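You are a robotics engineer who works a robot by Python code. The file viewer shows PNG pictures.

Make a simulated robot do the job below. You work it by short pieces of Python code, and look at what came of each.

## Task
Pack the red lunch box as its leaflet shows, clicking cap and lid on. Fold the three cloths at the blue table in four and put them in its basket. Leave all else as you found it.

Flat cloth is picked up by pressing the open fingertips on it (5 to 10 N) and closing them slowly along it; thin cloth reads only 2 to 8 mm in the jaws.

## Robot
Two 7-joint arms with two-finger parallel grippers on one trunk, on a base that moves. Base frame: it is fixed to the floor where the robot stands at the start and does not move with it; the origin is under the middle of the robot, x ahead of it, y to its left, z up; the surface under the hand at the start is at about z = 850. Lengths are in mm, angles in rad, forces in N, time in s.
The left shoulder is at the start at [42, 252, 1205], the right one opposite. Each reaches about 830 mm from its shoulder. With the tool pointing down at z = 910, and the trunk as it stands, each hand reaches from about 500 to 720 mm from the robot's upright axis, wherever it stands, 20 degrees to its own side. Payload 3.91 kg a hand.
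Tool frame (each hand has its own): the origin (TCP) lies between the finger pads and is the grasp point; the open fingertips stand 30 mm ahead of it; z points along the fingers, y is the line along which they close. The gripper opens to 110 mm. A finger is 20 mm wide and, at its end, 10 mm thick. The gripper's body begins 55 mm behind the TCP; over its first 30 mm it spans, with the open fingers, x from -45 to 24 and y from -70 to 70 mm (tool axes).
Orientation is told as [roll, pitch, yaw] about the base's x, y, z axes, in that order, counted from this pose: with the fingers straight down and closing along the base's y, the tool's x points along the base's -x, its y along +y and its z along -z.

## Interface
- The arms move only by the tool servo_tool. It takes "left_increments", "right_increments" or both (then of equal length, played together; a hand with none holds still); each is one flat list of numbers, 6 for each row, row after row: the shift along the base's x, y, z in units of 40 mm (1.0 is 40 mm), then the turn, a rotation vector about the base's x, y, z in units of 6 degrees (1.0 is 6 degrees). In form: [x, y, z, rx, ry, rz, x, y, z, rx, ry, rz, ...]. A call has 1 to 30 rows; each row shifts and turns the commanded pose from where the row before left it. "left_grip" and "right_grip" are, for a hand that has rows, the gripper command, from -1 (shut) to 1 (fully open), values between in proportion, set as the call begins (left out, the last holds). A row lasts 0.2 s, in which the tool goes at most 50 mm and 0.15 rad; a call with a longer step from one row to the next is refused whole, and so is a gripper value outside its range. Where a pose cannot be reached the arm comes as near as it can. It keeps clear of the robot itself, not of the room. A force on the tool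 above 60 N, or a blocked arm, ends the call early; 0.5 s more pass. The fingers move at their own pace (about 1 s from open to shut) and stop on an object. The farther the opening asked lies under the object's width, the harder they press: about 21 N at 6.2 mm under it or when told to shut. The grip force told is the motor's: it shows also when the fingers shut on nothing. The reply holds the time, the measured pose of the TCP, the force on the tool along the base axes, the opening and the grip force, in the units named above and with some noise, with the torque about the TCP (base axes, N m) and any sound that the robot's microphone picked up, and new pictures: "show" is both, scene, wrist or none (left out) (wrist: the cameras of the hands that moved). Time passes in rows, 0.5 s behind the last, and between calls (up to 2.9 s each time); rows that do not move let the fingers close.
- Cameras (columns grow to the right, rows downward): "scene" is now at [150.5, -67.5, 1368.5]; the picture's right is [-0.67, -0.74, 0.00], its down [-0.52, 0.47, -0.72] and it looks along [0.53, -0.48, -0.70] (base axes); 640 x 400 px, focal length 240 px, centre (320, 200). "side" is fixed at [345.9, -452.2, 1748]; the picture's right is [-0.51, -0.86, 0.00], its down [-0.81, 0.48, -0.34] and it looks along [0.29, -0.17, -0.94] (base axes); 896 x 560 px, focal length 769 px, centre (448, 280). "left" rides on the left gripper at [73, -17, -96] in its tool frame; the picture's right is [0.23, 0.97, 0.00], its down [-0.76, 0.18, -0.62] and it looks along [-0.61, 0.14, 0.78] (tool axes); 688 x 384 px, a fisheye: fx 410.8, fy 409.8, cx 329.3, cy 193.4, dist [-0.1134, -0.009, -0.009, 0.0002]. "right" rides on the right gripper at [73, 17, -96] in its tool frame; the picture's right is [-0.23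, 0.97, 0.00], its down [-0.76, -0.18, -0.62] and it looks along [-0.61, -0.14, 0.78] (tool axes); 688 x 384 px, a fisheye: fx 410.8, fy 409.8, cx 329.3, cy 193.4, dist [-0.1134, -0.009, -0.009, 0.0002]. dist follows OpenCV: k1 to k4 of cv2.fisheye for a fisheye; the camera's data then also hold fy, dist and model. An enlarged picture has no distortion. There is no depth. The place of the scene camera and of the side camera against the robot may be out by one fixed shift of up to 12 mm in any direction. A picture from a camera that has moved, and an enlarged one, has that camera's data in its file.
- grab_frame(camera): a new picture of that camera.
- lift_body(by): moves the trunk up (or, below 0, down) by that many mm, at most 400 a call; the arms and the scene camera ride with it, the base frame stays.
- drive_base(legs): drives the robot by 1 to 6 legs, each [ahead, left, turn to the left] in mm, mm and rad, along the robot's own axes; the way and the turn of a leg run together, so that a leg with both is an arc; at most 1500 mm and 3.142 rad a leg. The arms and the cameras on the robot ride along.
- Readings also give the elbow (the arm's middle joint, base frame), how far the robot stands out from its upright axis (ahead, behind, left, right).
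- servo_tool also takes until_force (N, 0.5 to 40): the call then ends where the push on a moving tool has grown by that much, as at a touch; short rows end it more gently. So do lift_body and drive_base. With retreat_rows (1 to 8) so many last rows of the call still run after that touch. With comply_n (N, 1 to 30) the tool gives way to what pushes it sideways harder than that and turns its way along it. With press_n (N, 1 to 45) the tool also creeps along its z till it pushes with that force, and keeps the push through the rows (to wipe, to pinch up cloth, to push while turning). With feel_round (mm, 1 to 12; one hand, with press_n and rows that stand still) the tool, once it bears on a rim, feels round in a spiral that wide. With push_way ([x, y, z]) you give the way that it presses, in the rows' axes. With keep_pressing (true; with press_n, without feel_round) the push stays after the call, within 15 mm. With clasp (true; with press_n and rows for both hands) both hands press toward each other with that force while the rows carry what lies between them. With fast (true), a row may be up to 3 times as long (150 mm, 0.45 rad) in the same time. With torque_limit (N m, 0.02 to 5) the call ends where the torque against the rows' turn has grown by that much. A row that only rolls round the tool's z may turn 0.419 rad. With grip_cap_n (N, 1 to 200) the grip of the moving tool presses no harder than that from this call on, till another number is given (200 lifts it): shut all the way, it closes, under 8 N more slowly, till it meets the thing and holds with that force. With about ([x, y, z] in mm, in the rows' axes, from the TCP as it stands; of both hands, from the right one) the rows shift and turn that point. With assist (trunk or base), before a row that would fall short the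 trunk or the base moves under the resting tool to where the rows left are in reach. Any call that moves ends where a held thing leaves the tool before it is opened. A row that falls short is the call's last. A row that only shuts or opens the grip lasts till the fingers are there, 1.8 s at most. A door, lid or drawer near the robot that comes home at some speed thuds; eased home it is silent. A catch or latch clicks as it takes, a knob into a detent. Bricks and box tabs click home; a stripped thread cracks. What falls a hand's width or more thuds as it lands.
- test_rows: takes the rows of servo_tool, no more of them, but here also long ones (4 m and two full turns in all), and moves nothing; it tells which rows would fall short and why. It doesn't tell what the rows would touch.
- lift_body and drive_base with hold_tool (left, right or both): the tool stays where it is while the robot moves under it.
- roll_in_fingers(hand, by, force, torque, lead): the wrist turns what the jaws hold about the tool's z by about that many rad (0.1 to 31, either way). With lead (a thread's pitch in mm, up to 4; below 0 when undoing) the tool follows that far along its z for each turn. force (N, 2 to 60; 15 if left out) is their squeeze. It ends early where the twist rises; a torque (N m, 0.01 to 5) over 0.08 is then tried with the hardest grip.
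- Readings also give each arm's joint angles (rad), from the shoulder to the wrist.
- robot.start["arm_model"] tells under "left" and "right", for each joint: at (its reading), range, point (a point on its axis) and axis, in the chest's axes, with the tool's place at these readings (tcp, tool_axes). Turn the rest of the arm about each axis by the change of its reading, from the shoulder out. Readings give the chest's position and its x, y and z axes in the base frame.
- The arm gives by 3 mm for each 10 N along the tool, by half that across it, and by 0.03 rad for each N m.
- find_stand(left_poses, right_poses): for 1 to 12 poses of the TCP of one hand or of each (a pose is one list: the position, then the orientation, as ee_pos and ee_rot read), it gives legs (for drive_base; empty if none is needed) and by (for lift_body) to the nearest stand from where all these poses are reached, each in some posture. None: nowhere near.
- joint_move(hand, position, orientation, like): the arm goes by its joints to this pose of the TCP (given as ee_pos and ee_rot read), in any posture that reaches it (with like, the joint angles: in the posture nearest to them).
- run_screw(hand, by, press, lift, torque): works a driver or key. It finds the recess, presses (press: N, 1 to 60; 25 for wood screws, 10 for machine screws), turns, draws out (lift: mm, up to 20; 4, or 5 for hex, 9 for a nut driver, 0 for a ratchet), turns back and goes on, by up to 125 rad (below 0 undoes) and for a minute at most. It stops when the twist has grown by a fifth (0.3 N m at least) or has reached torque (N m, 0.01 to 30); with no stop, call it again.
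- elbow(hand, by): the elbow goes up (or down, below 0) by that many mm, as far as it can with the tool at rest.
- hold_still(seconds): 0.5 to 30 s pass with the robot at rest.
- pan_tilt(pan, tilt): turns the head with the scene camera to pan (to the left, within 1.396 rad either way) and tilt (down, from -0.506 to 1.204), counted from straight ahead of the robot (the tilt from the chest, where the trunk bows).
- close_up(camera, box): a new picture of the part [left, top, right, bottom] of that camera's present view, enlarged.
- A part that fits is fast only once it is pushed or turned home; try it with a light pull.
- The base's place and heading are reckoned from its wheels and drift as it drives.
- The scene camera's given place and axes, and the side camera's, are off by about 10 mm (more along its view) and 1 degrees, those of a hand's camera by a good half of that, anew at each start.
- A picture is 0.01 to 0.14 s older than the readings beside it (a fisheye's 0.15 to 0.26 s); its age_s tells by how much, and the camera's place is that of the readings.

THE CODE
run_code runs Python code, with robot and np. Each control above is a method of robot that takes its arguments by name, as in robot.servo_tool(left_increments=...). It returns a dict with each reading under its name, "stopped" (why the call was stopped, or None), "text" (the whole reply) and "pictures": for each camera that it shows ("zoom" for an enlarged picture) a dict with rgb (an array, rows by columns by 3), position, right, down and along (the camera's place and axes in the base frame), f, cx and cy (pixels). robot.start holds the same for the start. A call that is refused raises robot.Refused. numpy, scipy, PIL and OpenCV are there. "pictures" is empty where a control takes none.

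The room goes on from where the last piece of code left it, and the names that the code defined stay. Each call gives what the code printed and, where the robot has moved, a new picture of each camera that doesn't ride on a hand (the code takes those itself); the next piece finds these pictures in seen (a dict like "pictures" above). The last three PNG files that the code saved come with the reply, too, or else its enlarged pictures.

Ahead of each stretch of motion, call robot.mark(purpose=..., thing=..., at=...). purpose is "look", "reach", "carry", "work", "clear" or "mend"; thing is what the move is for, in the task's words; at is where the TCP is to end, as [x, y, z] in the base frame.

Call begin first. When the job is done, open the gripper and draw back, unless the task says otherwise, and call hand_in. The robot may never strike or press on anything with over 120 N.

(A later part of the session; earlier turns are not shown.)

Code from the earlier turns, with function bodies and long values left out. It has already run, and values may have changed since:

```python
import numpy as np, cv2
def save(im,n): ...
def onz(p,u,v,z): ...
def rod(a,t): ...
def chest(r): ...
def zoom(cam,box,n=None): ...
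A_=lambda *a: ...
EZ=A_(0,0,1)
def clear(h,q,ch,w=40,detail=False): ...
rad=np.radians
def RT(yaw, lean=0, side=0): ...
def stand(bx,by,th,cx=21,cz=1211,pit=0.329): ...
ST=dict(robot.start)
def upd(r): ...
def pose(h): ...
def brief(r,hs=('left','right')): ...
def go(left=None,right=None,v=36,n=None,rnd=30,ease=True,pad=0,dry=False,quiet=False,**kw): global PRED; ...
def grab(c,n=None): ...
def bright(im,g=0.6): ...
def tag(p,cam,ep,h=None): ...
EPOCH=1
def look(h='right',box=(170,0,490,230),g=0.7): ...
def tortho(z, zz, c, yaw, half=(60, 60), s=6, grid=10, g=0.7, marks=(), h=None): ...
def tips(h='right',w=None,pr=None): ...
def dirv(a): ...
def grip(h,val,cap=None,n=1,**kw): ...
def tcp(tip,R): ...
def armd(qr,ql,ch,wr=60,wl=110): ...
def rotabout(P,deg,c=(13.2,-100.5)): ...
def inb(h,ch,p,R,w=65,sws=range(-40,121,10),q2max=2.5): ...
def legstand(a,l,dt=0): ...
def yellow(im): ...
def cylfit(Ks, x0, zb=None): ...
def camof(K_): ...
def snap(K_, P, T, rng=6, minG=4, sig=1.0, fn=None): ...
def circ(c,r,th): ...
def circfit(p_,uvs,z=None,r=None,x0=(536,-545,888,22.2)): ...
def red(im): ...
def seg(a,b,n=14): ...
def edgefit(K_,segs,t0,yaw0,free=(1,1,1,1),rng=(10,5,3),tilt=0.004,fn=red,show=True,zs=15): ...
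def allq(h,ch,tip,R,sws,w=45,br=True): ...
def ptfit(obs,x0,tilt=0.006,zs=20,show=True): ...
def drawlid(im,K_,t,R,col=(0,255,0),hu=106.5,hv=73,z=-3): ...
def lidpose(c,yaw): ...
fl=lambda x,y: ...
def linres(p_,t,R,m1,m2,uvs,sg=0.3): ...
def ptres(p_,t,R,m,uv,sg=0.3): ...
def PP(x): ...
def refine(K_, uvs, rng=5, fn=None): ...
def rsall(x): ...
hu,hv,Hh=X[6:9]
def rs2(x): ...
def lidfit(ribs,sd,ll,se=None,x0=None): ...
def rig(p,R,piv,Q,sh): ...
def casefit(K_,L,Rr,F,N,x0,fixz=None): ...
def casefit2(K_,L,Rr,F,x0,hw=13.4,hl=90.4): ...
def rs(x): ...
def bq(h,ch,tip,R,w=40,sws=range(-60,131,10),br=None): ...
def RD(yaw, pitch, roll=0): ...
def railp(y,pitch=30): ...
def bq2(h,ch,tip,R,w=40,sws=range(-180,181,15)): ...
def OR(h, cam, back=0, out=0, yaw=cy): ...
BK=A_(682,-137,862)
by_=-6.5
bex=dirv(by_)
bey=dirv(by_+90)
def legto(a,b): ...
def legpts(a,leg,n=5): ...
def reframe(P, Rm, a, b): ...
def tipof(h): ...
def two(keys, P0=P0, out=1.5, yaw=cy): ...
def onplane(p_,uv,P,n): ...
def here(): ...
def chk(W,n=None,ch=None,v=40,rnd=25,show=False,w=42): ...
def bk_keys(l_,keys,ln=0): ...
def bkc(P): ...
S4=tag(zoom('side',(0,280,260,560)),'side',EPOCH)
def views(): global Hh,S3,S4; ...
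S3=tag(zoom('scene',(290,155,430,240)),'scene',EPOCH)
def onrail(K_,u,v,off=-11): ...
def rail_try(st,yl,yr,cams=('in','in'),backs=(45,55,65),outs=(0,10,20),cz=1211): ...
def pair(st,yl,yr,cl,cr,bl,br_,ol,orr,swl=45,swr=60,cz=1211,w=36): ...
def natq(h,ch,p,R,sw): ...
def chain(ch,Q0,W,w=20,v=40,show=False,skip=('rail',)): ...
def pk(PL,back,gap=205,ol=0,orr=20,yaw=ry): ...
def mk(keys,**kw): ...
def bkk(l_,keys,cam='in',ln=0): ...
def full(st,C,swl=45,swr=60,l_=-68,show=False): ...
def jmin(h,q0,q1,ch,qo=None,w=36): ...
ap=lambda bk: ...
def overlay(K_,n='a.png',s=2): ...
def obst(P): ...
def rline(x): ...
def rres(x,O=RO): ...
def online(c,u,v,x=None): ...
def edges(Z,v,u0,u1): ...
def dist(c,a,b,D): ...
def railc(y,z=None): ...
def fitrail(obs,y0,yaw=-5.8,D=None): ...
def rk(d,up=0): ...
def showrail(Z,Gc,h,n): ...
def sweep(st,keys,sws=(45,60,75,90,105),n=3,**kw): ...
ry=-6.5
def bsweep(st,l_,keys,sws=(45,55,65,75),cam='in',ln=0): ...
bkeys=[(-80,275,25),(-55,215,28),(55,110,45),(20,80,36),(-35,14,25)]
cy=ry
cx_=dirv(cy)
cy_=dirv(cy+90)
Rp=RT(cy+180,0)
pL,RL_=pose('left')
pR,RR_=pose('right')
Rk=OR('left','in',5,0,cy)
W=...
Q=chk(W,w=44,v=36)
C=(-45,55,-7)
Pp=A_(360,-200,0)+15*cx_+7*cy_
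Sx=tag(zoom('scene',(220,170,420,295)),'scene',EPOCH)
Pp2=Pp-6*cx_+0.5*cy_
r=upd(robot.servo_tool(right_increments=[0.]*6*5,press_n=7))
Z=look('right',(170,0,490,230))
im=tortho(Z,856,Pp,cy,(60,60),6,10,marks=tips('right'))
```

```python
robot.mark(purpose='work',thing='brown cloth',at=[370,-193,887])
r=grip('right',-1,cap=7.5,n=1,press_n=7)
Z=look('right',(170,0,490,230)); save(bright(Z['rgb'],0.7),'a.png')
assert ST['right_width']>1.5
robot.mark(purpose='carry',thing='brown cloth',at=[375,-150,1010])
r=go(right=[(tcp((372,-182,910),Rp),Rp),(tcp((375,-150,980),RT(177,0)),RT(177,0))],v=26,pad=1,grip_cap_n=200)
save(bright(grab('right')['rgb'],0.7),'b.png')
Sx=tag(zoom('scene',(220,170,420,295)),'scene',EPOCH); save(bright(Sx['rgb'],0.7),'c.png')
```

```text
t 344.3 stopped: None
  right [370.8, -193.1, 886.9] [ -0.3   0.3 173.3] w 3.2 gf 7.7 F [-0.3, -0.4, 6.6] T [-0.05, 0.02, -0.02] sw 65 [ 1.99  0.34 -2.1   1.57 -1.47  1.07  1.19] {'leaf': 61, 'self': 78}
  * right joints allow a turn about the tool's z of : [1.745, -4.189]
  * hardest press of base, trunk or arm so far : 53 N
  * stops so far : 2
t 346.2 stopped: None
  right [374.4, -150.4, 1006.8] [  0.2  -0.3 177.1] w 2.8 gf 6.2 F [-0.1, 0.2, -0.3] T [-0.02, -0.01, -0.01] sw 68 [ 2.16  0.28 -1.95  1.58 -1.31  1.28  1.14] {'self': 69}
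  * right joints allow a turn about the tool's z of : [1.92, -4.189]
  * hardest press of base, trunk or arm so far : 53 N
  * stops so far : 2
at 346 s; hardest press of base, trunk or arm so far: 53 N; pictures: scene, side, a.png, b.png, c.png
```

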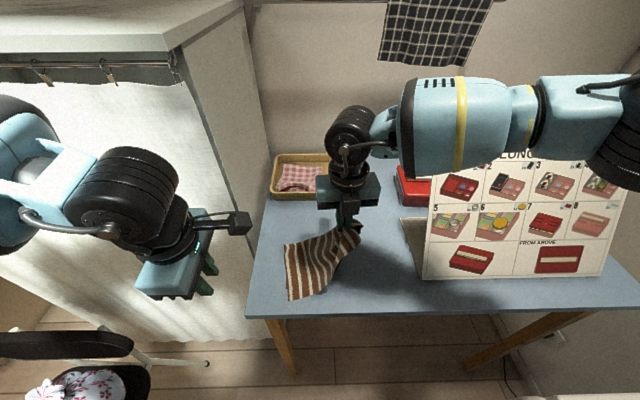

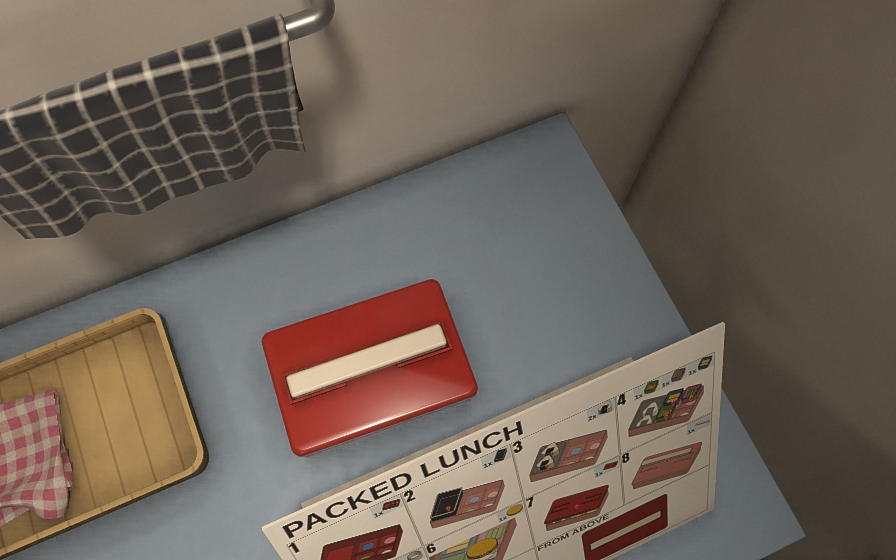

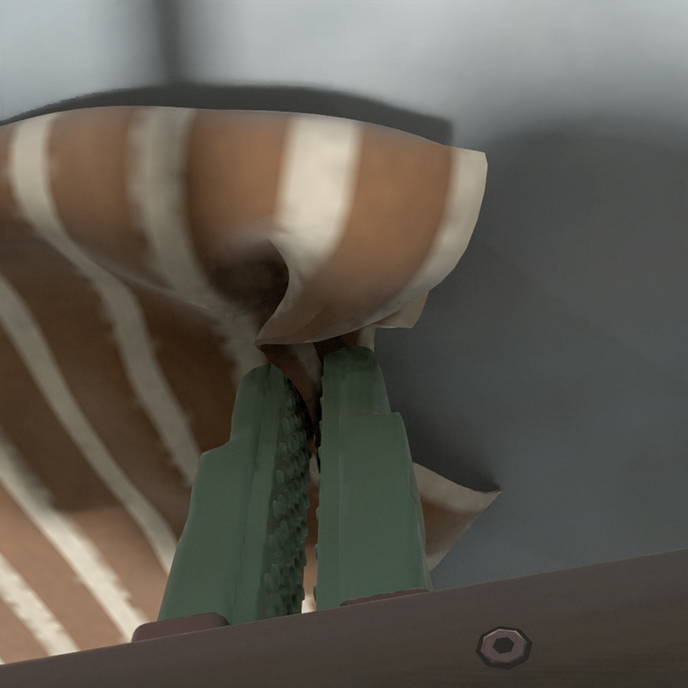

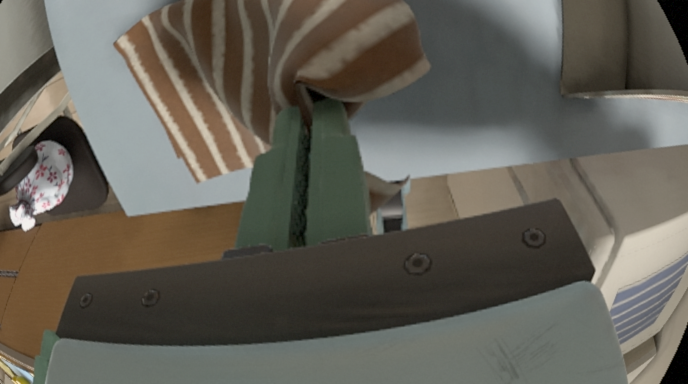

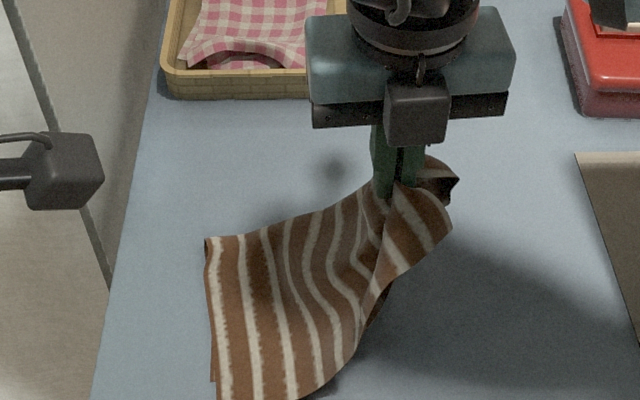

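```python
Rh=OR('right','out',10,0,by_+35)
W={'right':[(tcp((395,-140,1070),RT(160,0)),RT(160,0)),(tcp((440,-165,1135),Rh),Rh)]}
Q=chk(W,w=3); q=Q['right'][-1]
print([clear('right',q,stand(*s_),3,True) for s_ in legpts(here(),legto(here(),C),3)])
for ln in(0,-5,-8):
    bsweep(C,-78,bkeys,cam='out',ln=ln)
    chain(stand(*C),{'right':q},{'right':bkk(-78,[(-78,275,25),(-84,228,25),(-55,214,28),(52,110,45),(15,80,36),(-32,40,25),(-37,14,25),(-44,40,25),(-95,125,25)],'out',ln)},w=10)
```

```text
right n 10 err 0 min {'self': 64} jm 0.56 end [ 2.41  0.29 -1.91  1.36 -1.12  1.35  1.93] sw 65
  arms 106
[{'self': 73}, {'self': 73}, {'cab': 77, 'self': 73}]
(-45, 55, -7) -78  | sw45  38 leaf q4 0.79 | sw55  30 leaf q4 0.79 | sw65  23 leaf q4 0.79 | sw75  18 leaf q4 0.79
   right err 0 {'self': 64, 'leaf': 29} jm 0.35 [ 2.26  0.43 -2.21  1.43 -1.55  0.89  2.58] sw 57
(-45, 55, -7) -78  | sw45  51 self q4 0.75 | sw55  45 leaf q4 0.75 | sw65  39 leaf q4 0.75 | sw75  34 leaf q4 0.75
   right err 0 {'self': 57, 'leaf': 46} jm 0.31 [ 2.27  0.37 -2.24  1.41 -1.57  0.95  2.64] sw 54
(-45, 55, -7) -78  | sw45  47 self q4 0.72 | sw55  52 self q4 0.72 | sw65  49 leaf q4 0.72 | sw75  43 leaf q4 0.72
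   right err 0 {'self': 53, 'leaf': 56} jm 0.29 [ 2.27  0.34 -2.26  1.4  -1.58  0.98  2.67] sw 53
at 346 s; hardest press of base, trunk or arm so far: 53 N; pictures: none, as the robot has not moved
```

```python
robot.mark(purpose='carry',thing='brown cloth',at=[585,-200,1165])
r=go(**W,v=34,right_grip=-1,grip_cap_n=200)
r=upd(robot.drive_base(legs=[legto(here(),C)])); brief(r); print(here())
W={'right':bkk(-76,[(-72,275,25)],'out',-6)}; Q=chk(W,w=3)
Ks=tag(grab('scene'),'scene',EPOCH); overlay(Ks)
```

```text
t 349.2 stopped: None
  right [434.9, -167.2, 1164.6] [-10.    0.  118.5] w 2.8 gf 6.4 F [-0.2, 0.3, -0.3] T [-0.04, -0.02, -0.01] sw 65 [ 2.41  0.29 -1.92  1.36 -1.12  1.35  1.94] {'self': 73}
  * right joints allow a turn about the tool's z of : [1.396, -4.887]
  * hardest press of base, trunk or arm so far : 53 N
  * stops so far : 2
t 351.1 stopped: None
  left [325.5, 195.3, 1029.4] [-5.1  0.  83.6] w 21.6 gf 0.0 F [0.1, -0.5, -0.6] T [0.06, 0.0, -0.01] sw 68 [ 2.43  0.78 -2.1   2.35 -1.49  1.21 -0.09] {'cab': 68}
  right [498.7, -72.4, 1164.4] [-10.    0.  118.5] w 2.8 gf 6.5 F [0.1, 0.7, -0.2] T [-0.09, 0.02, -0.02] sw 65 [ 2.41  0.29 -1.92  1.36 -1.12  1.35  1.93] {'cab': 74, 'self': 73}
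  * hardest press of base, trunk or arm so far : 53 N
  * stops so far : 2
(-47.4, 52.7, np.float64(-6.589014644004467))
right n 7 err 0 min {'self': 75} jm 0.44 end [ 2.43  0.33 -2.12  1.2  -1.36  1.2   2.38] sw 58
  arms 203
at 351 s; hardest press of base, trunk or arm so far: 53 N; pictures: scene, side, a.png
```

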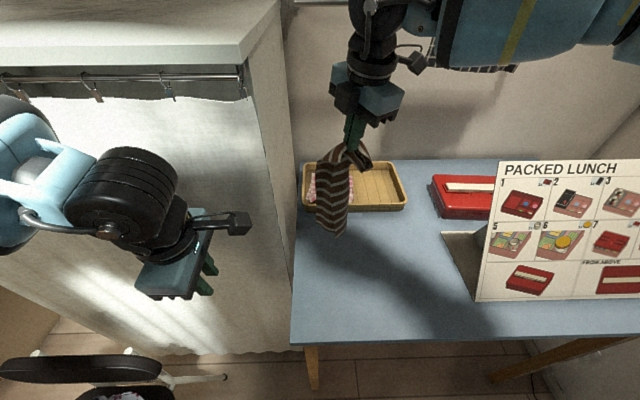

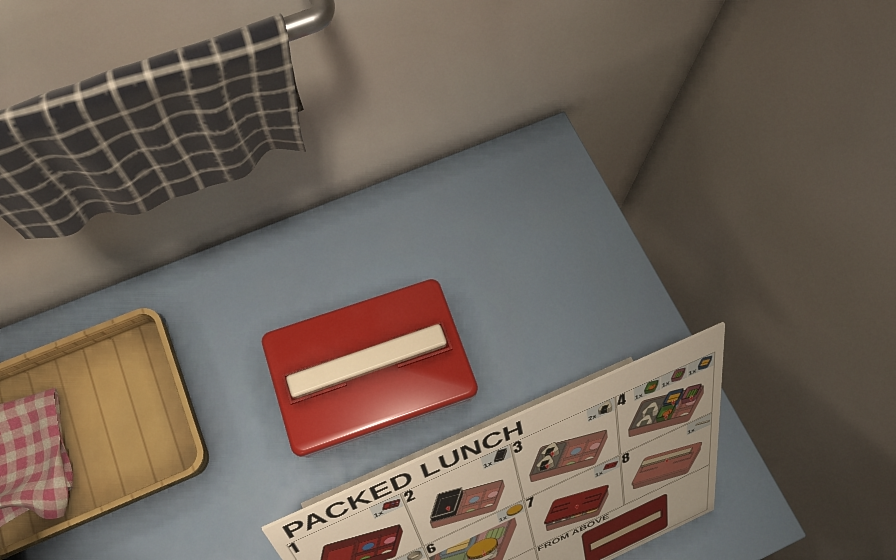

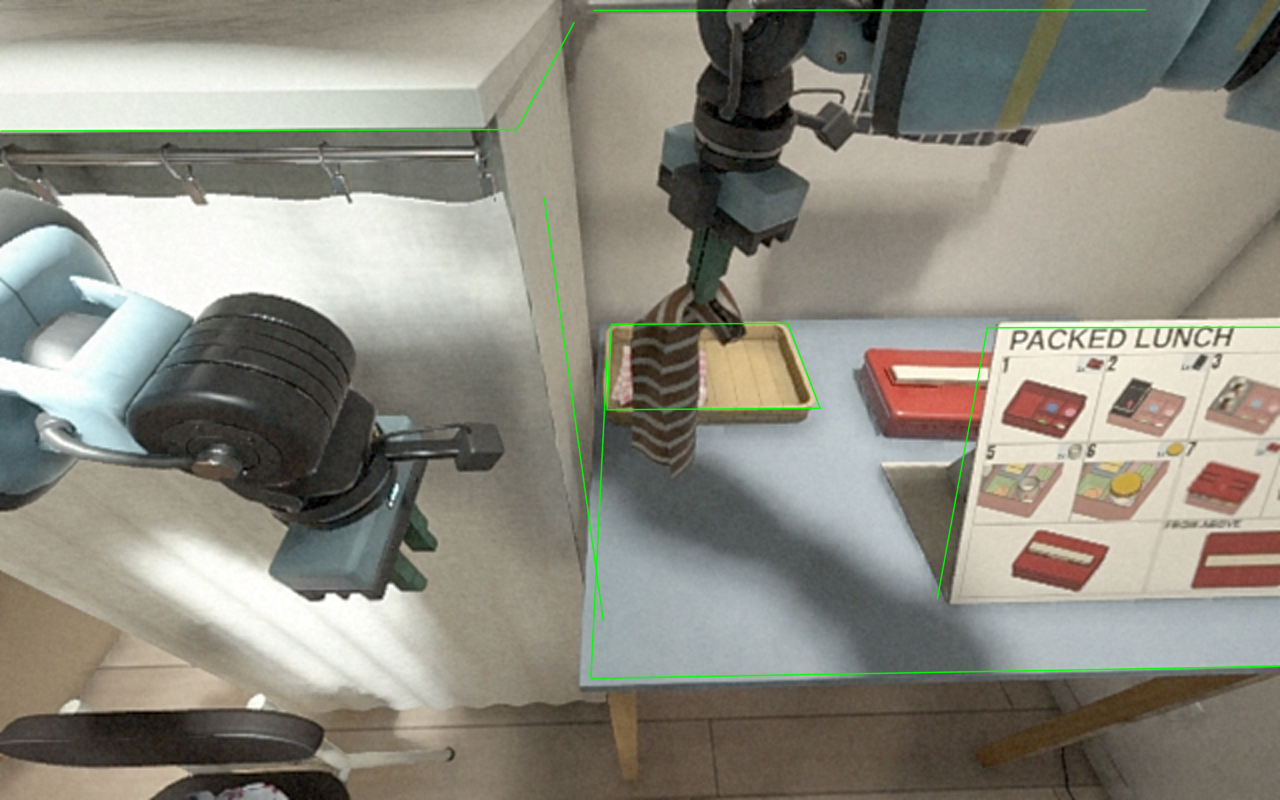

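```python
r=go(**W,v=30,pad=3)
S1=tag(zoom('scene',(310,110,470,210)),'scene',EPOCH); save(bright(S1['rgb'],0.7),'a.png')
S2=tag(zoom('side',(0,330,320,530)),'side',EPOCH); save(bright(S2['rgb'],0.7),'b.png')
H=look('right',(200,0,500,260)); save(bright(H['rgb'],0.7),'c.png')
```

```text
t 356.6 stopped: None
  right [589.5, -200.9, 1164.6] [-25.1   5.3  80.9] w 2.8 gf 6.4 F [-0.3, 0.6, 0.2] T [-0.07, -0.01, -0.04] sw 59 [ 2.42  0.34 -2.1   1.2  -1.37  1.21  2.38] {'self': 79}
  * left_mean force : [-0.09, -0.58, -0.6]
  * right_mean force : [-0.29, 0.58, 0.19]
  * right joints allow a turn about the tool's z of : [0.698, -5.236]
  * hardest press of base, trunk or arm so far : 53 N
  * stops so far : 2
at 357 s; hardest press of base, trunk or arm so far: 53 N; pictures: scene, side, a.png, b.png, c.png
```

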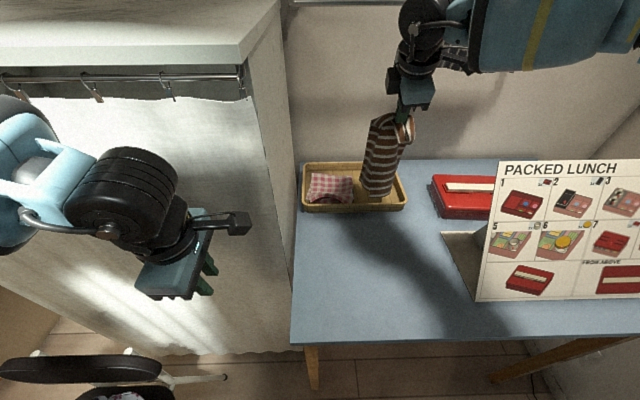

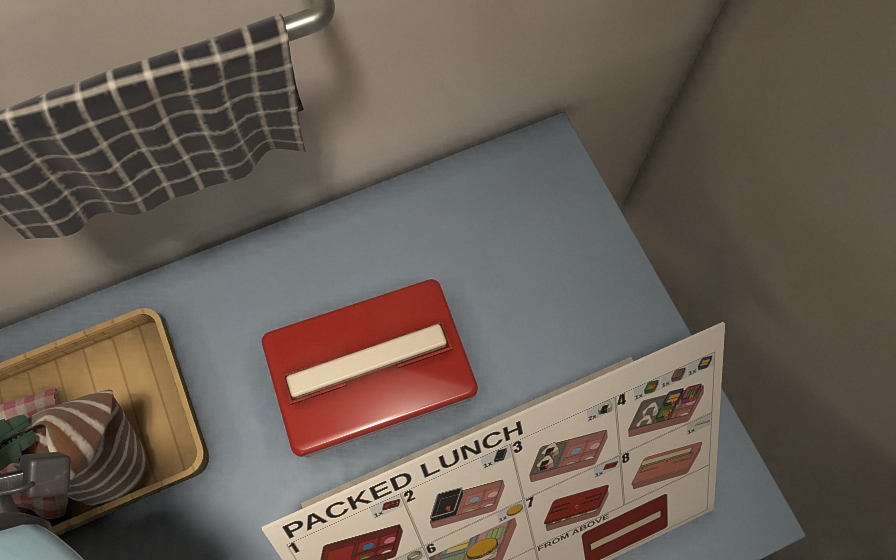

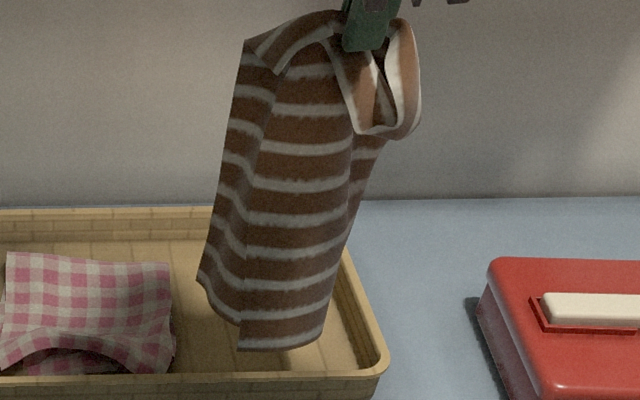

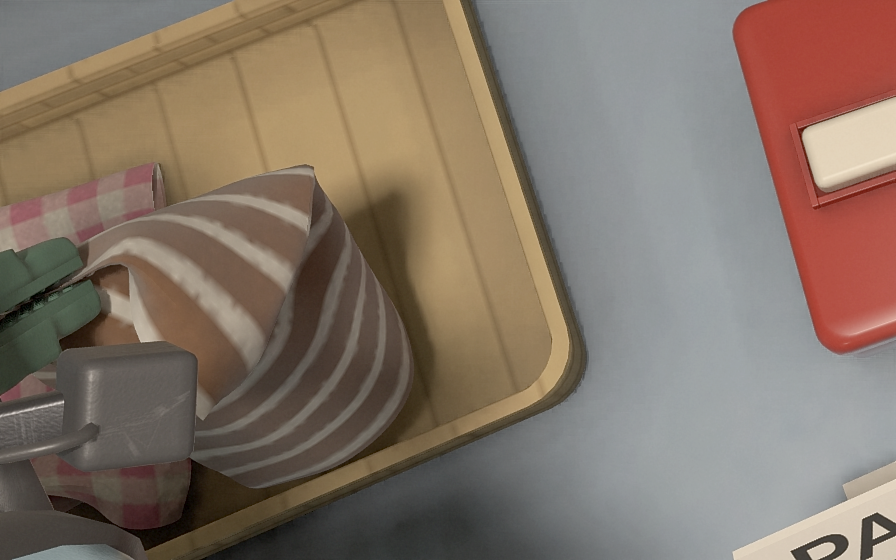

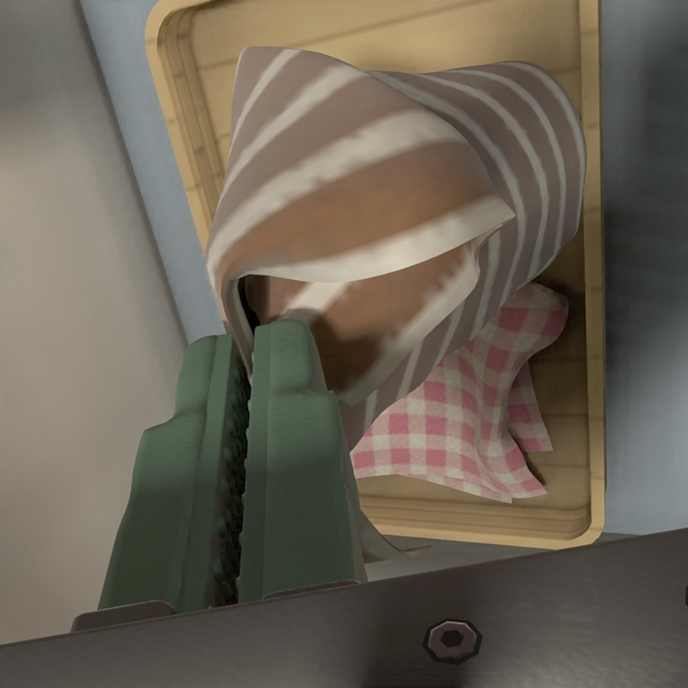

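```python
print('tip',bkc(tipof('right')))
for z_ in(915,925,935):
    print(z_,'scene',[tuple(bkc(onz(camof(S1),u,v,z_))[:2]) for u,v in[(197,277),(212,305),(240,324),(238,350),(280,350),(318,338),(328,300)]])
    print('    side',[tuple(bkc(onz(camof(S2),u,v,z_))[:2]) for u,v in[(200,460),(255,487),(330,468),(390,425),(412,375),(385,295)]])
    print('    hand',[tuple(bkc(onz(camof(H),u,v,z_))[:2]) for u,v in[(575,240),(585,160),(570,95),(525,62),(440,70)]])
S1b=tag(zoom('scene',(345,150,425,200)),'scene',EPOCH); save(bright(S1b['rgb'],0.55),'a.png')
save(bright(grab('left')['rgb'],0.7),'b.png')
```

```text
tip [-72. -77. 276.]
915 scene [(np.float64(-15.0), np.float64(-16.0)), (np.float64(-48.0), np.float64(-23.0)), (np.float64(-69.0), np.float64(-41.0)), (np.float64(-96.0), np.float64(-35.0)), (np.float64(-96.0), np.float64(-65.0)), (np.float64(-84.0), np.float64(-95.0)), (np.float64(-43.0), np.float64(-111.0))]
    side [(np.float64(-74.0), np.float64(-17.0)), (np.float64(-92.0), np.float64(-34.0)), (np.float64(-97.0), np.float64(-62.0)), (np.float64(-91.0), np.float64(-87.0)), (np.float64(-76.0), np.float64(-99.0)), (np.float64(-43.0), np.float64(-98.0))]
    hand [(np.float64(-93.0), np.float64(-26.0)), (np.float64(-98.0), np.float64(-57.0)), (np.float64(-93.0), np.float64(-81.0)), (np.float64(-77.0), np.float64(-96.0)), (np.float64(-44.0), np.float64(-99.0))]
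925 scene [(np.float64(-27.0), np.float64(-14.0)), (np.float64(-59.0), np.float64(-21.0)), (np.float64(-79.0), np.float64(-38.0)), (np.float64(-106.0), np.float64(-32.0)), (np.float64(-106.0), np.float64(-62.0)), (np.float64(-94.0), np.float64(-91.0)), (np.float64(-54.0), np.float64(-107.0))]
    side [(np.float64(-77.0), np.float64(-21.0)), (np.float64(-95.0), np.float64(-38.0)), (np.float64(-99.0), np.float64(-65.0)), (np.float64(-93.0), np.float64(-90.0)), (np.float64(-79.0), np.float64(-102.0)), (np.float64(-45.0), np.float64(-101.0))]
    hand [(np.float64(-95.0), np.float64(-29.0)), (np.float64(-99.0), np.float64(-59.0)), (np.float64(-95.0), np.float64(-83.0)), (np.float64(-80.0), np.float64(-97.0)), (np.float64(-47.0), np.float64(-100.0))]
935 scene [(np.float64(-39.0), np.float64(-11.0)), (np.float64(-70.0), np.float64(-18.0)), (np.float64(-90.0), np.float64(-35.0)), (np.float64(-116.0), np.float64(-29.0)), (np.float64(-116.0), np.float64(-58.0)), (np.float64(-105.0), np.float64(-86.0)), (np.float64(-65.0), np.float64(-102.0))]
    side [(np.float64(-80.0), np.float64(-25.0)), (np.float64(-97.0), np.float64(-41.0)), (np.float64(-102.0), np.float64(-68.0)), (np.float64(-96.0), np.float64(-93.0)), (np.float64(-81.0), np.float64(-105.0)), (np.float64(-48.0), np.float64(-104.0))]
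    hand [(np.float64(-97.0), np.float64(-32.0)), (np.float64(-101.0), np.float64(-62.0)), (np.float64(-97.0), np.float64(-85.0)), (np.float64(-82.0), np.float64(-98.0)), (np.float64(-51.0), np.float64(-101.0))]
at 357 s; hardest press of base, trunk or arm so far: 53 N; pictures: a.png, b.png
```

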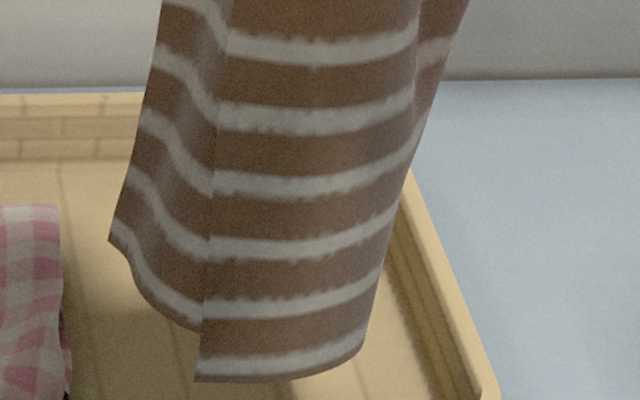

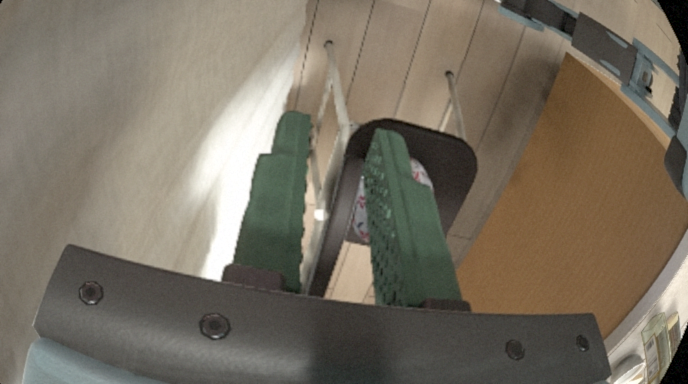

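```python
def bk2(keys,ln=-6,cam='out'): return [bkk(l_,[(s_,z_,bk)],cam,ln)[0] for s_,l_,z_,bk in keys]
W={'right':bk2([(-60,-86,250,25),(-66,-86,230,25),(-76,-86,220,25),(-50,-86,207,27),(5,-84,152,36)])}; Q=chk(W,w=3,v=18,rnd=8)
robot.mark(purpose='work',thing='brown cloth',at=[715,-222,990])
r=go(**W,v=18,rnd=8,pad=1)
def views():
    global S3,S4,Hh
    S3=tag(zoom('scene',(295,135,435,222)),'scene',EPOCH); save(bright(S3['rgb'],0.65),'a.png')
    S4=tag(zoom('side',(0,300,300,560)),'side',EPOCH); save(bright(S4['rgb'],0.75),'b.png')
    Hh=tag(grab('right'),'right',EPOCH); save(bright(Hh['rgb'],0.7),'c.png')
views()
```

```text
right n 11 err 0 min {'self': 67} jm 0.36 end [ 2.16  0.26 -2.21  1.03 -1.62  0.85  2.51] sw 55
  arms 293
t 359.9 stopped: None
  right [660.6, -215.4, 1038.4] [-36.4   5.1  80.2] w 2.8 gf 6.5 F [-0.4, 0.9, 0.6] T [-0.08, 0.02, -0.07] sw 57 [ 2.15  0.27 -2.17  1.04 -1.66  0.87  2.51] {'self': 69}
  * right joints allow a turn about the tool's z of : [0.524, -5.411]
  * hardest press of base, trunk or arm so far : 53 N
  * stops so far : 2
at 360 s; hardest press of base, trunk or arm so far: 53 N; pictures: scene, side, a.png, b.png, c.png
```

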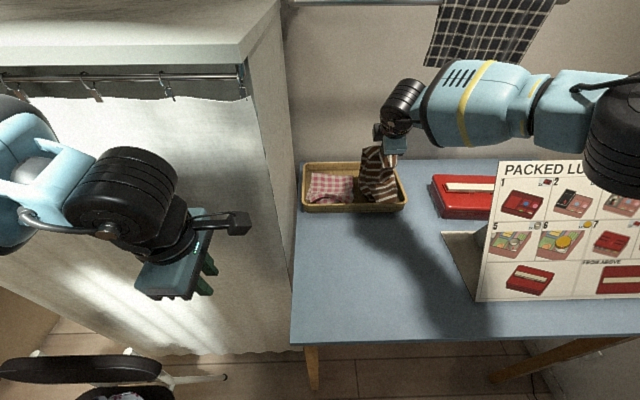

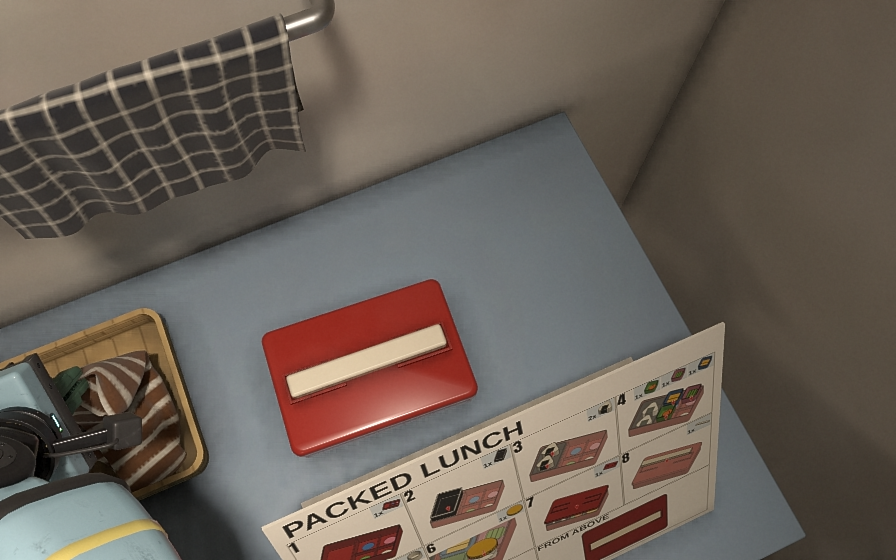

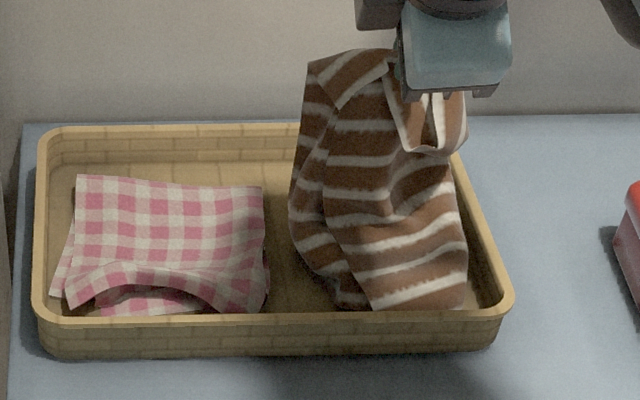

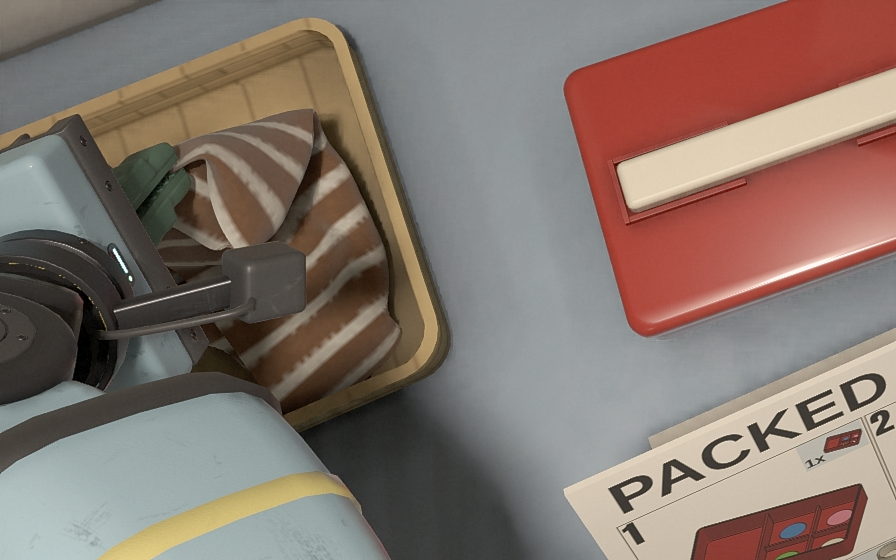

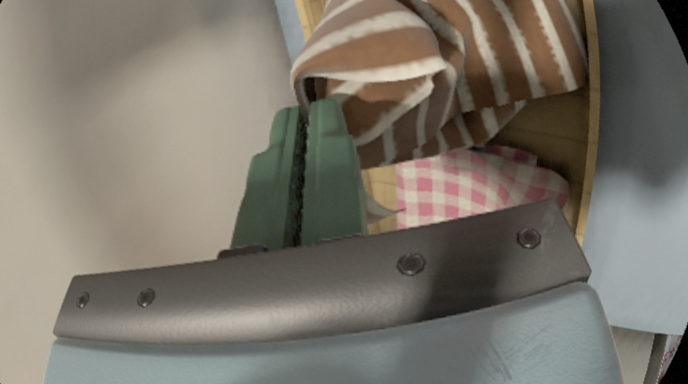

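```python
S1b=tag(zoom('scene',(350,165,414,205)),'scene',EPOCH); save(bright(S1b['rgb'],0.55),'a.png')
H=look('right',(400,0,640,200)); save(bright(H['rgb'],0.55),'b.png')
im=tortho(S4,872,BK-60*bey,by_,(120,100),3,20); im2=tortho(H,868,BK-60*bey,by_,(120,100),3,20); save(np.hstack([im,im2]),'c.png')
```

```text
at 360 s; hardest press of base, trunk or arm so far: 53 N; pictures: a.png, b.png, c.png
```

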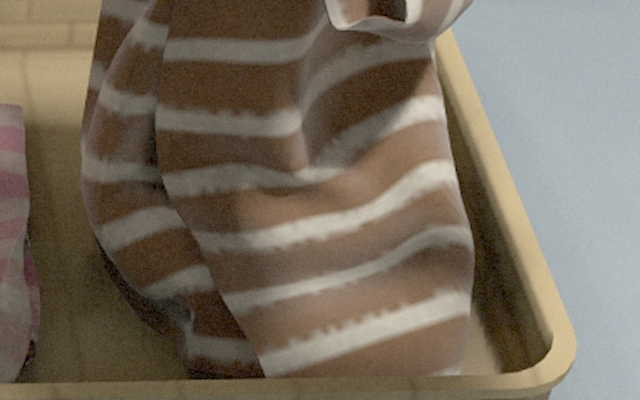

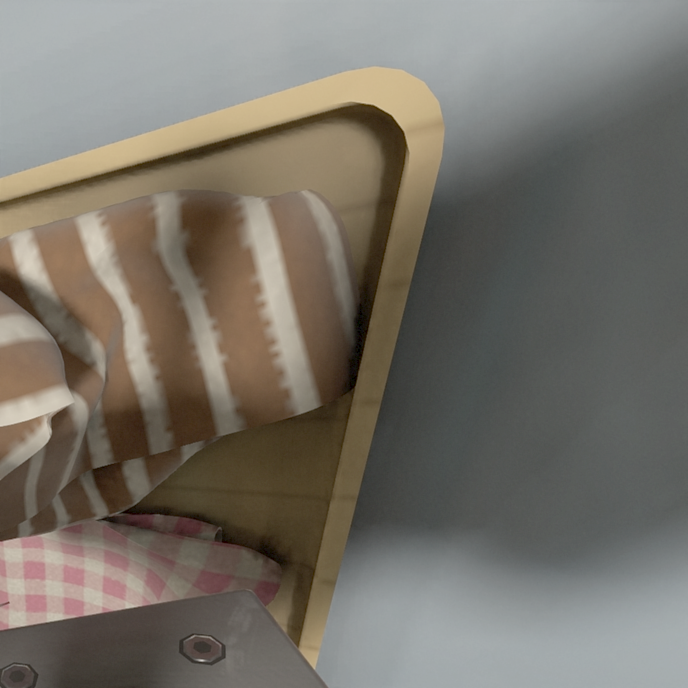

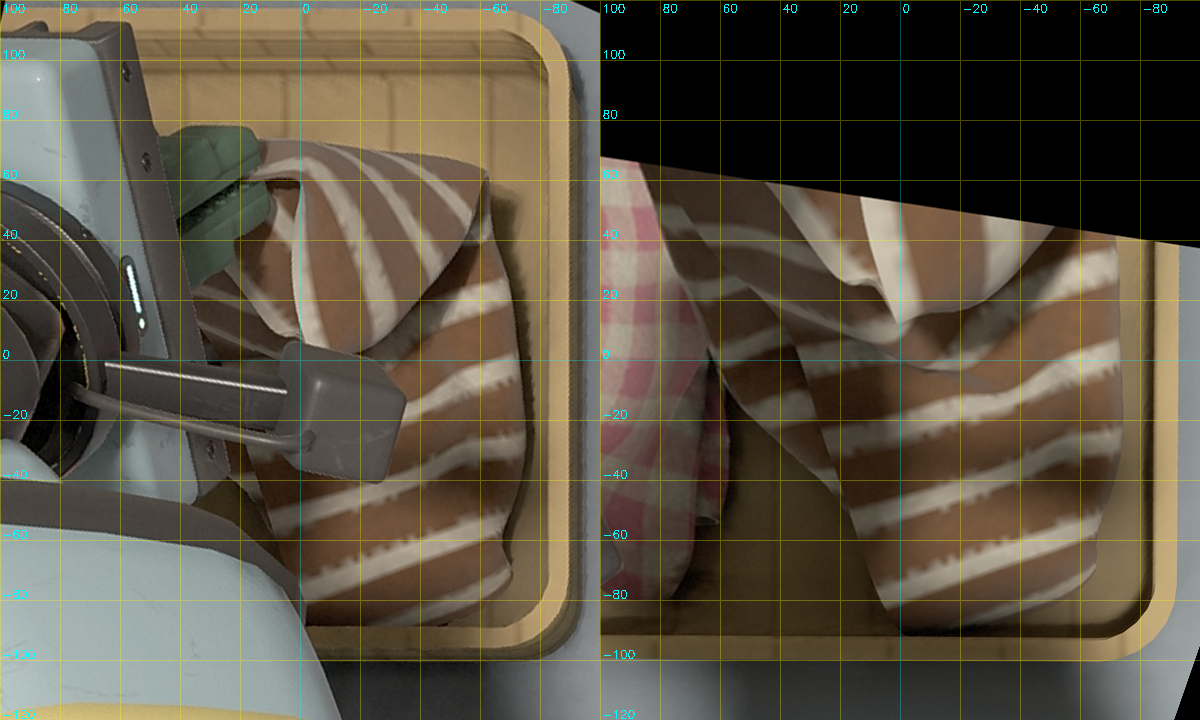

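```python
def Rb(yaw,back,ln=0): return rod(bey,rad(-back))@rod(bex,rad(ln))@RT(yaw,0)
print(np.abs(Rb(by_+90,25,-6)-OR('right','out',25,-6,by_)).max(),np.abs(Rb(by_-90,25,-6)-OR('right','in',25,-6,by_)).max())
def kp(s_,l_,z_,yaw,bk,ln=-6): R=Rb(by_+yaw,bk,ln); return (tcp(BK+s_*bex+l_*bey+z_*EZ,R),R)
W={'right':[kp(-25,-82,225,90,28),kp(-55,-75,275,110,22),kp(-70,-70,282,180,18),kp(-70,-72,280,235,20),kp(-65,-76,275,270,22)]}
Q=chk(W,w=3,v=42,show=True)
chain(chest(ST),{'right':Q['right'][-1]},{'right':[kp(-84,-76,228,270,25),kp(-55,-76,212,270,28),kp(55,-76,105,270,45),kp(15,-76,75,270,45),kp(-45,-76,16,270,45),kp(-70,-76,20,270,42),kp(-100,-76,110,270,42)]},w=24)
```

```text
0.0 0.0
0 [ 654. -214. 1057.] ok sw 57 [ 2.18  0.28 -2.15  1.05 -1.61  0.93  2.46] {'self': 69}
1 [ 641. -212. 1095.] ok sw 59 [ 2.24  0.29 -2.11  1.04 -1.51  1.05  2.37] {'self': 70}
2 [ 629. -209. 1123.] ok sw 60 [ 2.28  0.29 -2.07  1.03 -1.44  1.15  2.25] {'self': 71}
3 [ 620. -205. 1141.] ok sw 61 [ 2.31  0.29 -2.05  1.02 -1.4   1.21  2.1 ] {'self': 71}
4 [ 611. -202. 1159.] ok sw 62 [ 2.33  0.28 -2.03  1.01 -1.37  1.28  1.95] {'self': 70}
5 [ 607. -200. 1165.] ok sw 62 [ 2.34  0.28 -2.02  1.01 -1.36  1.31  1.81] {'self': 70}
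6 [ 606. -200. 1166.] ok sw 63 [ 2.34  0.28 -2.01  1.01 -1.36  1.32  1.68] {'self': 70}
7 [ 604. -199. 1167.] ok sw 63 [ 2.34  0.28 -2.    1.   -1.36  1.33  1.54] {'self': 70}
8 [ 603. -198. 1168.] ok sw 64 [ 2.33  0.28 -1.99  1.   -1.36  1.34  1.4 ] {'self': 70}
9 [ 602. -198. 1169.] ok sw 64 [ 2.33  0.28 -1.98  1.   -1.36  1.35  1.27] {'rail': 74, 'self': 70}
10 [ 600. -197. 1169.] ok sw 65 [ 2.33  0.28 -1.98  0.99 -1.36  1.36  1.13] {'rail': 66, 'self': 70}
11 [ 599. -196. 1170.] ok sw 65 [ 2.33  0.28 -1.97  0.99 -1.36  1.38  1.  ] {'rail': 60, 'self': 70}
12 [ 598. -195. 1171.] ok sw 65 [ 2.33  0.28 -1.96  0.99 -1.36  1.39  0.86] {'rail': 56, 'self': 69}
13 [ 596. -195. 1172.] ok sw 66 [ 2.33  0.27 -1.96  0.98 -1.36  1.4   0.73] {'rail': 52, 'self': 69}
14 [ 596. -195. 1172.] ok sw 66 [ 2.32  0.27 -1.95  0.99 -1.37  1.41  0.6 ] {'rail': 50, 'self': 69}
15 [ 595. -195. 1172.] ok sw 66 [ 2.32  0.28 -1.95  1.   -1.38  1.41  0.47] {'rail': 50, 'self': 70}
16 [ 595. -195. 1172.] ok sw 66 [ 2.32  0.28 -1.94  1.   -1.39  1.4   0.34] {'rail': 52, 'self': 70}
17 [ 595. -195. 1171.] ok sw 67 [ 2.32  0.29 -1.94  1.01 -1.4   1.4   0.21] {'rail': 55, 'self': 71}
18 [ 595. -196. 1171.] ok sw 67 [ 2.32  0.29 -1.93  1.02 -1.4   1.4   0.09] {'rail': 59, 'self': 71}
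19 [ 595. -196. 1171.] ok sw 67 [ 2.32  0.3  -1.93  1.03 -1.41  1.39 -0.04] {'rail': 64, 'self': 72}
20 [ 595. -196. 1170.] ok sw 67 [ 2.32  0.3  -1.93  1.04 -1.42  1.39 -0.17] {'rail': 71, 'self': 73}
21 [ 595. -197. 1170.] ok sw 68 [ 2.32  0.31 -1.92  1.05 -1.43  1.39 -0.3 ] {'rail': 79, 'self': 73}
22 [ 596. -198. 1168.] ok sw 68 [ 2.31  0.31 -1.92  1.06 -1.44  1.38 -0.43] {'self': 74}
23 [ 596. -199. 1167.] ok sw 68 [ 2.31  0.32 -1.92  1.06 -1.45  1.37 -0.56] {'self': 74}
24 [ 597. -200. 1166.] ok sw 68 [ 2.31  0.32 -1.92  1.07 -1.46  1.36 -0.69] {'self': 75}
25 [ 598. -200. 1165.] ok sw 68 [ 2.31  0.33 -1.91  1.08 -1.46  1.36 -0.79] {'self': 75}
26 [ 598. -201. 1165.] ok sw 68 [ 2.31  0.33 -1.91  1.08 -1.47  1.36 -0.83] {'self': 76}
right n 27 err 0 min {'self': 69, 'rail': 50} jm 0.42 end [ 2.31  0.33 -1.91  1.08 -1.47  1.36 -0.83] sw 69
  arms 298
   right err 0 {'self': 63, 'leaf': 40, 'table': 54} jm 0.36 [ 2.18  0.48 -2.18  1.68 -2.21  0.98 -0.  ] sw 60
at 360 s; hardest press of base, trunk or arm so far: 53 N; pictures: none, as the robot has not moved
```

```python
robot.mark(purpose='mend',thing='brown cloth',at=[598,-201,1165])
r=go(**W,v=42,pad=3)
S1=tag(zoom('scene',(310,110,470,210)),'scene',EPOCH); save(bright(S1['rgb'],0.6),'a.png')
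S2=tag(zoom('side',(0,330,320,530)),'side',EPOCH); save(bright(S2['rgb'],0.7),'b.png')
H=look('right',(200,0,500,260)); save(bright(H['rgb'],0.7),'c.png')
```

```text
t 366.2 stopped: None
  right [597.1, -200.8, 1164.4] [ 22.6  -5.4 -99. ] w 2.3 gf 5.5 F [-0.2, 0.6, 0.2] T [-0.06, 0.0, -0.04] sw 70 [ 2.29  0.34 -1.89  1.1  -1.49  1.36 -0.82] {'self': 77}
  * left_mean force : [-0.16, -0.59, -0.41]
  * right_mean force : [-0.22, 0.65, 0.15]
  * right joints allow a turn about the tool's z of : [3.84, -2.094]
  * hardest press of base, trunk or arm so far : 53 N
  * stops so far : 2
at 366 s; hardest press of base, trunk or arm so far: 53 N; pictures: scene, side, a.png, b.png, c.png
```

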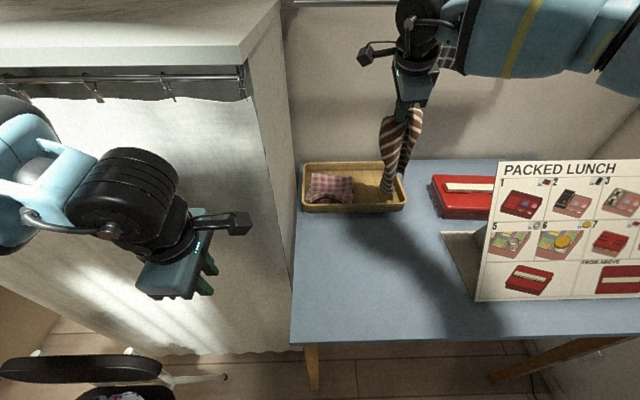

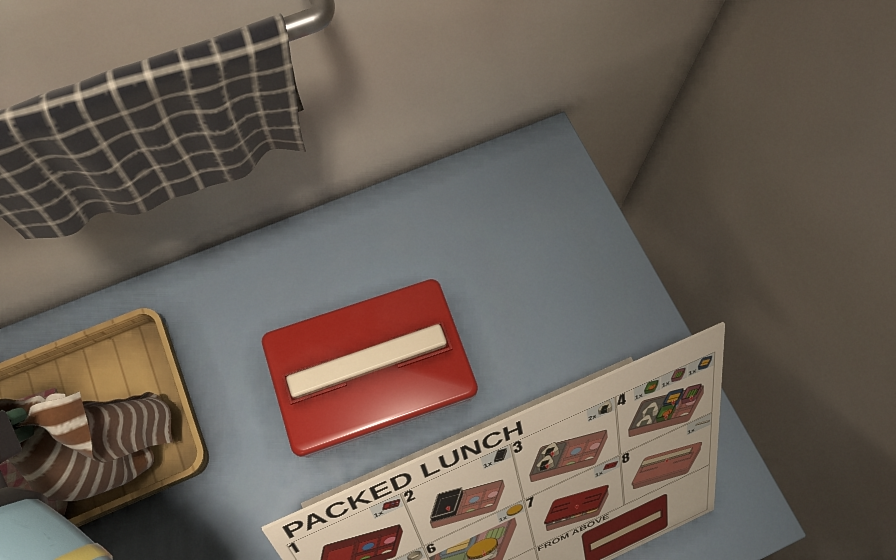

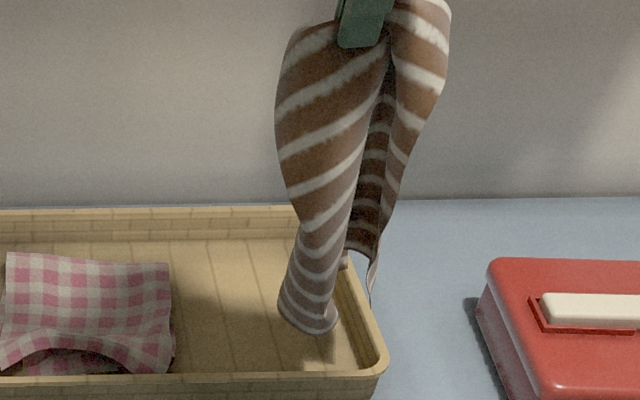

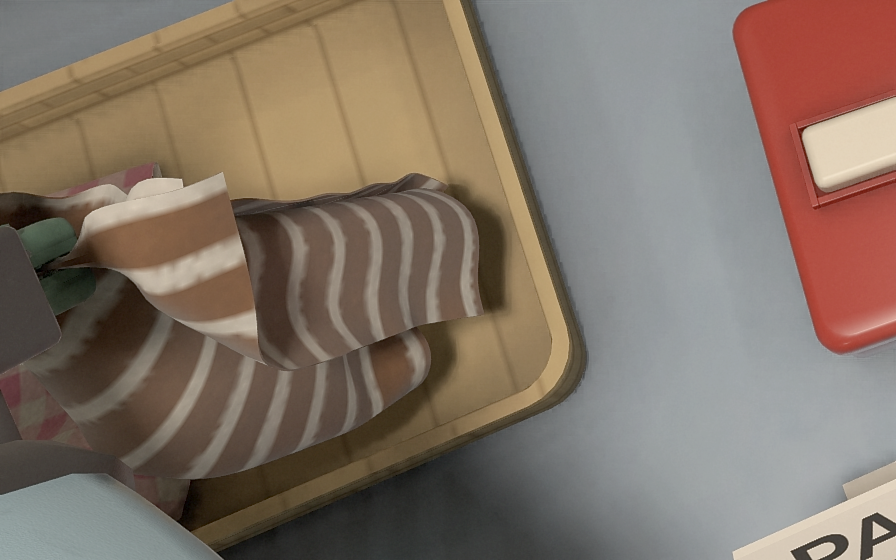

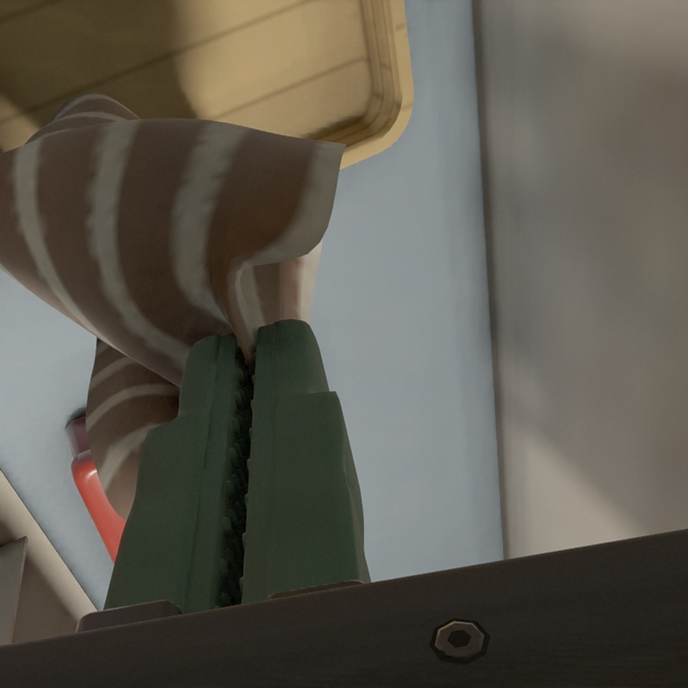

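```python
R1=Rb(by_+225,10,-3)
W={'right':[(tcp((490,-120,1140),R1),R1),(tcp((385,-15,1105),Rp),Rp)]}
Q=chk(W,w=3,v=40)
chain(chest(ST),{'right':Q['right'][-1]},{'right':[(tcp((380,-40,1060),Rp),Rp),(tcp((365,-200,868),Rp),Rp)]},w=30)
```

```text
right n 14 err 0 min {'self': 68, 'cab': 44} jm 0.51 end [ 2.43  0.25 -1.87  1.68 -1.06  1.39  1.3 ] sw 63
  arms 70
   right err 0 {'cab': 50, 'self': 71, 'leaf': 55} jm 0.31 [ 2.13  0.65 -2.26  1.92 -1.57  1.    1.2 ] sw 62
at 366 s; hardest press of base, trunk or arm so far: 53 N; pictures: none, as the robot has not moved
```

```python
robot.mark(purpose='mend',thing='brown cloth',at=[385,-15,1135])
r=go(**W,v=38,pad=3)
S1=tag(zoom('scene',(240,150,440,325)),'scene',EPOCH); save(bright(S1['rgb'],0.6),'a.png')
KL=tag(grab('left'),'left',EPOCH); save(bright(KL['rgb'],0.7),'b.png')
H=look('right',(150,0,500,280)); save(bright(H['rgb'],0.7),'c.png')
```

```text
t 369.9 stopped: None
  right [385.9, -15.4, 1134.6] [-1.000e-01  1.000e-01  1.737e+02] w 2.3 gf 5.7 F [0.0, 0.1, -0.4] T [-0.01, 0.01, 0.0] sw 61 [ 2.45  0.24 -1.89  1.67 -1.04  1.37  1.28] {'cab': 44, 'self': 68}
  * left_mean force : [-0.04, -0.57, -0.37]
  * right_mean force : [-0.05, 0.16, -0.38]
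  * right joints allow a turn about the tool's z of : [2.094, -4.363]
  * hardest press of base, trunk or arm so far : 53 N
  * stops so far : 2
at 370 s; hardest press of base, trunk or arm so far: 53 N; pictures: scene, side, a.png, b.png, c.png
```

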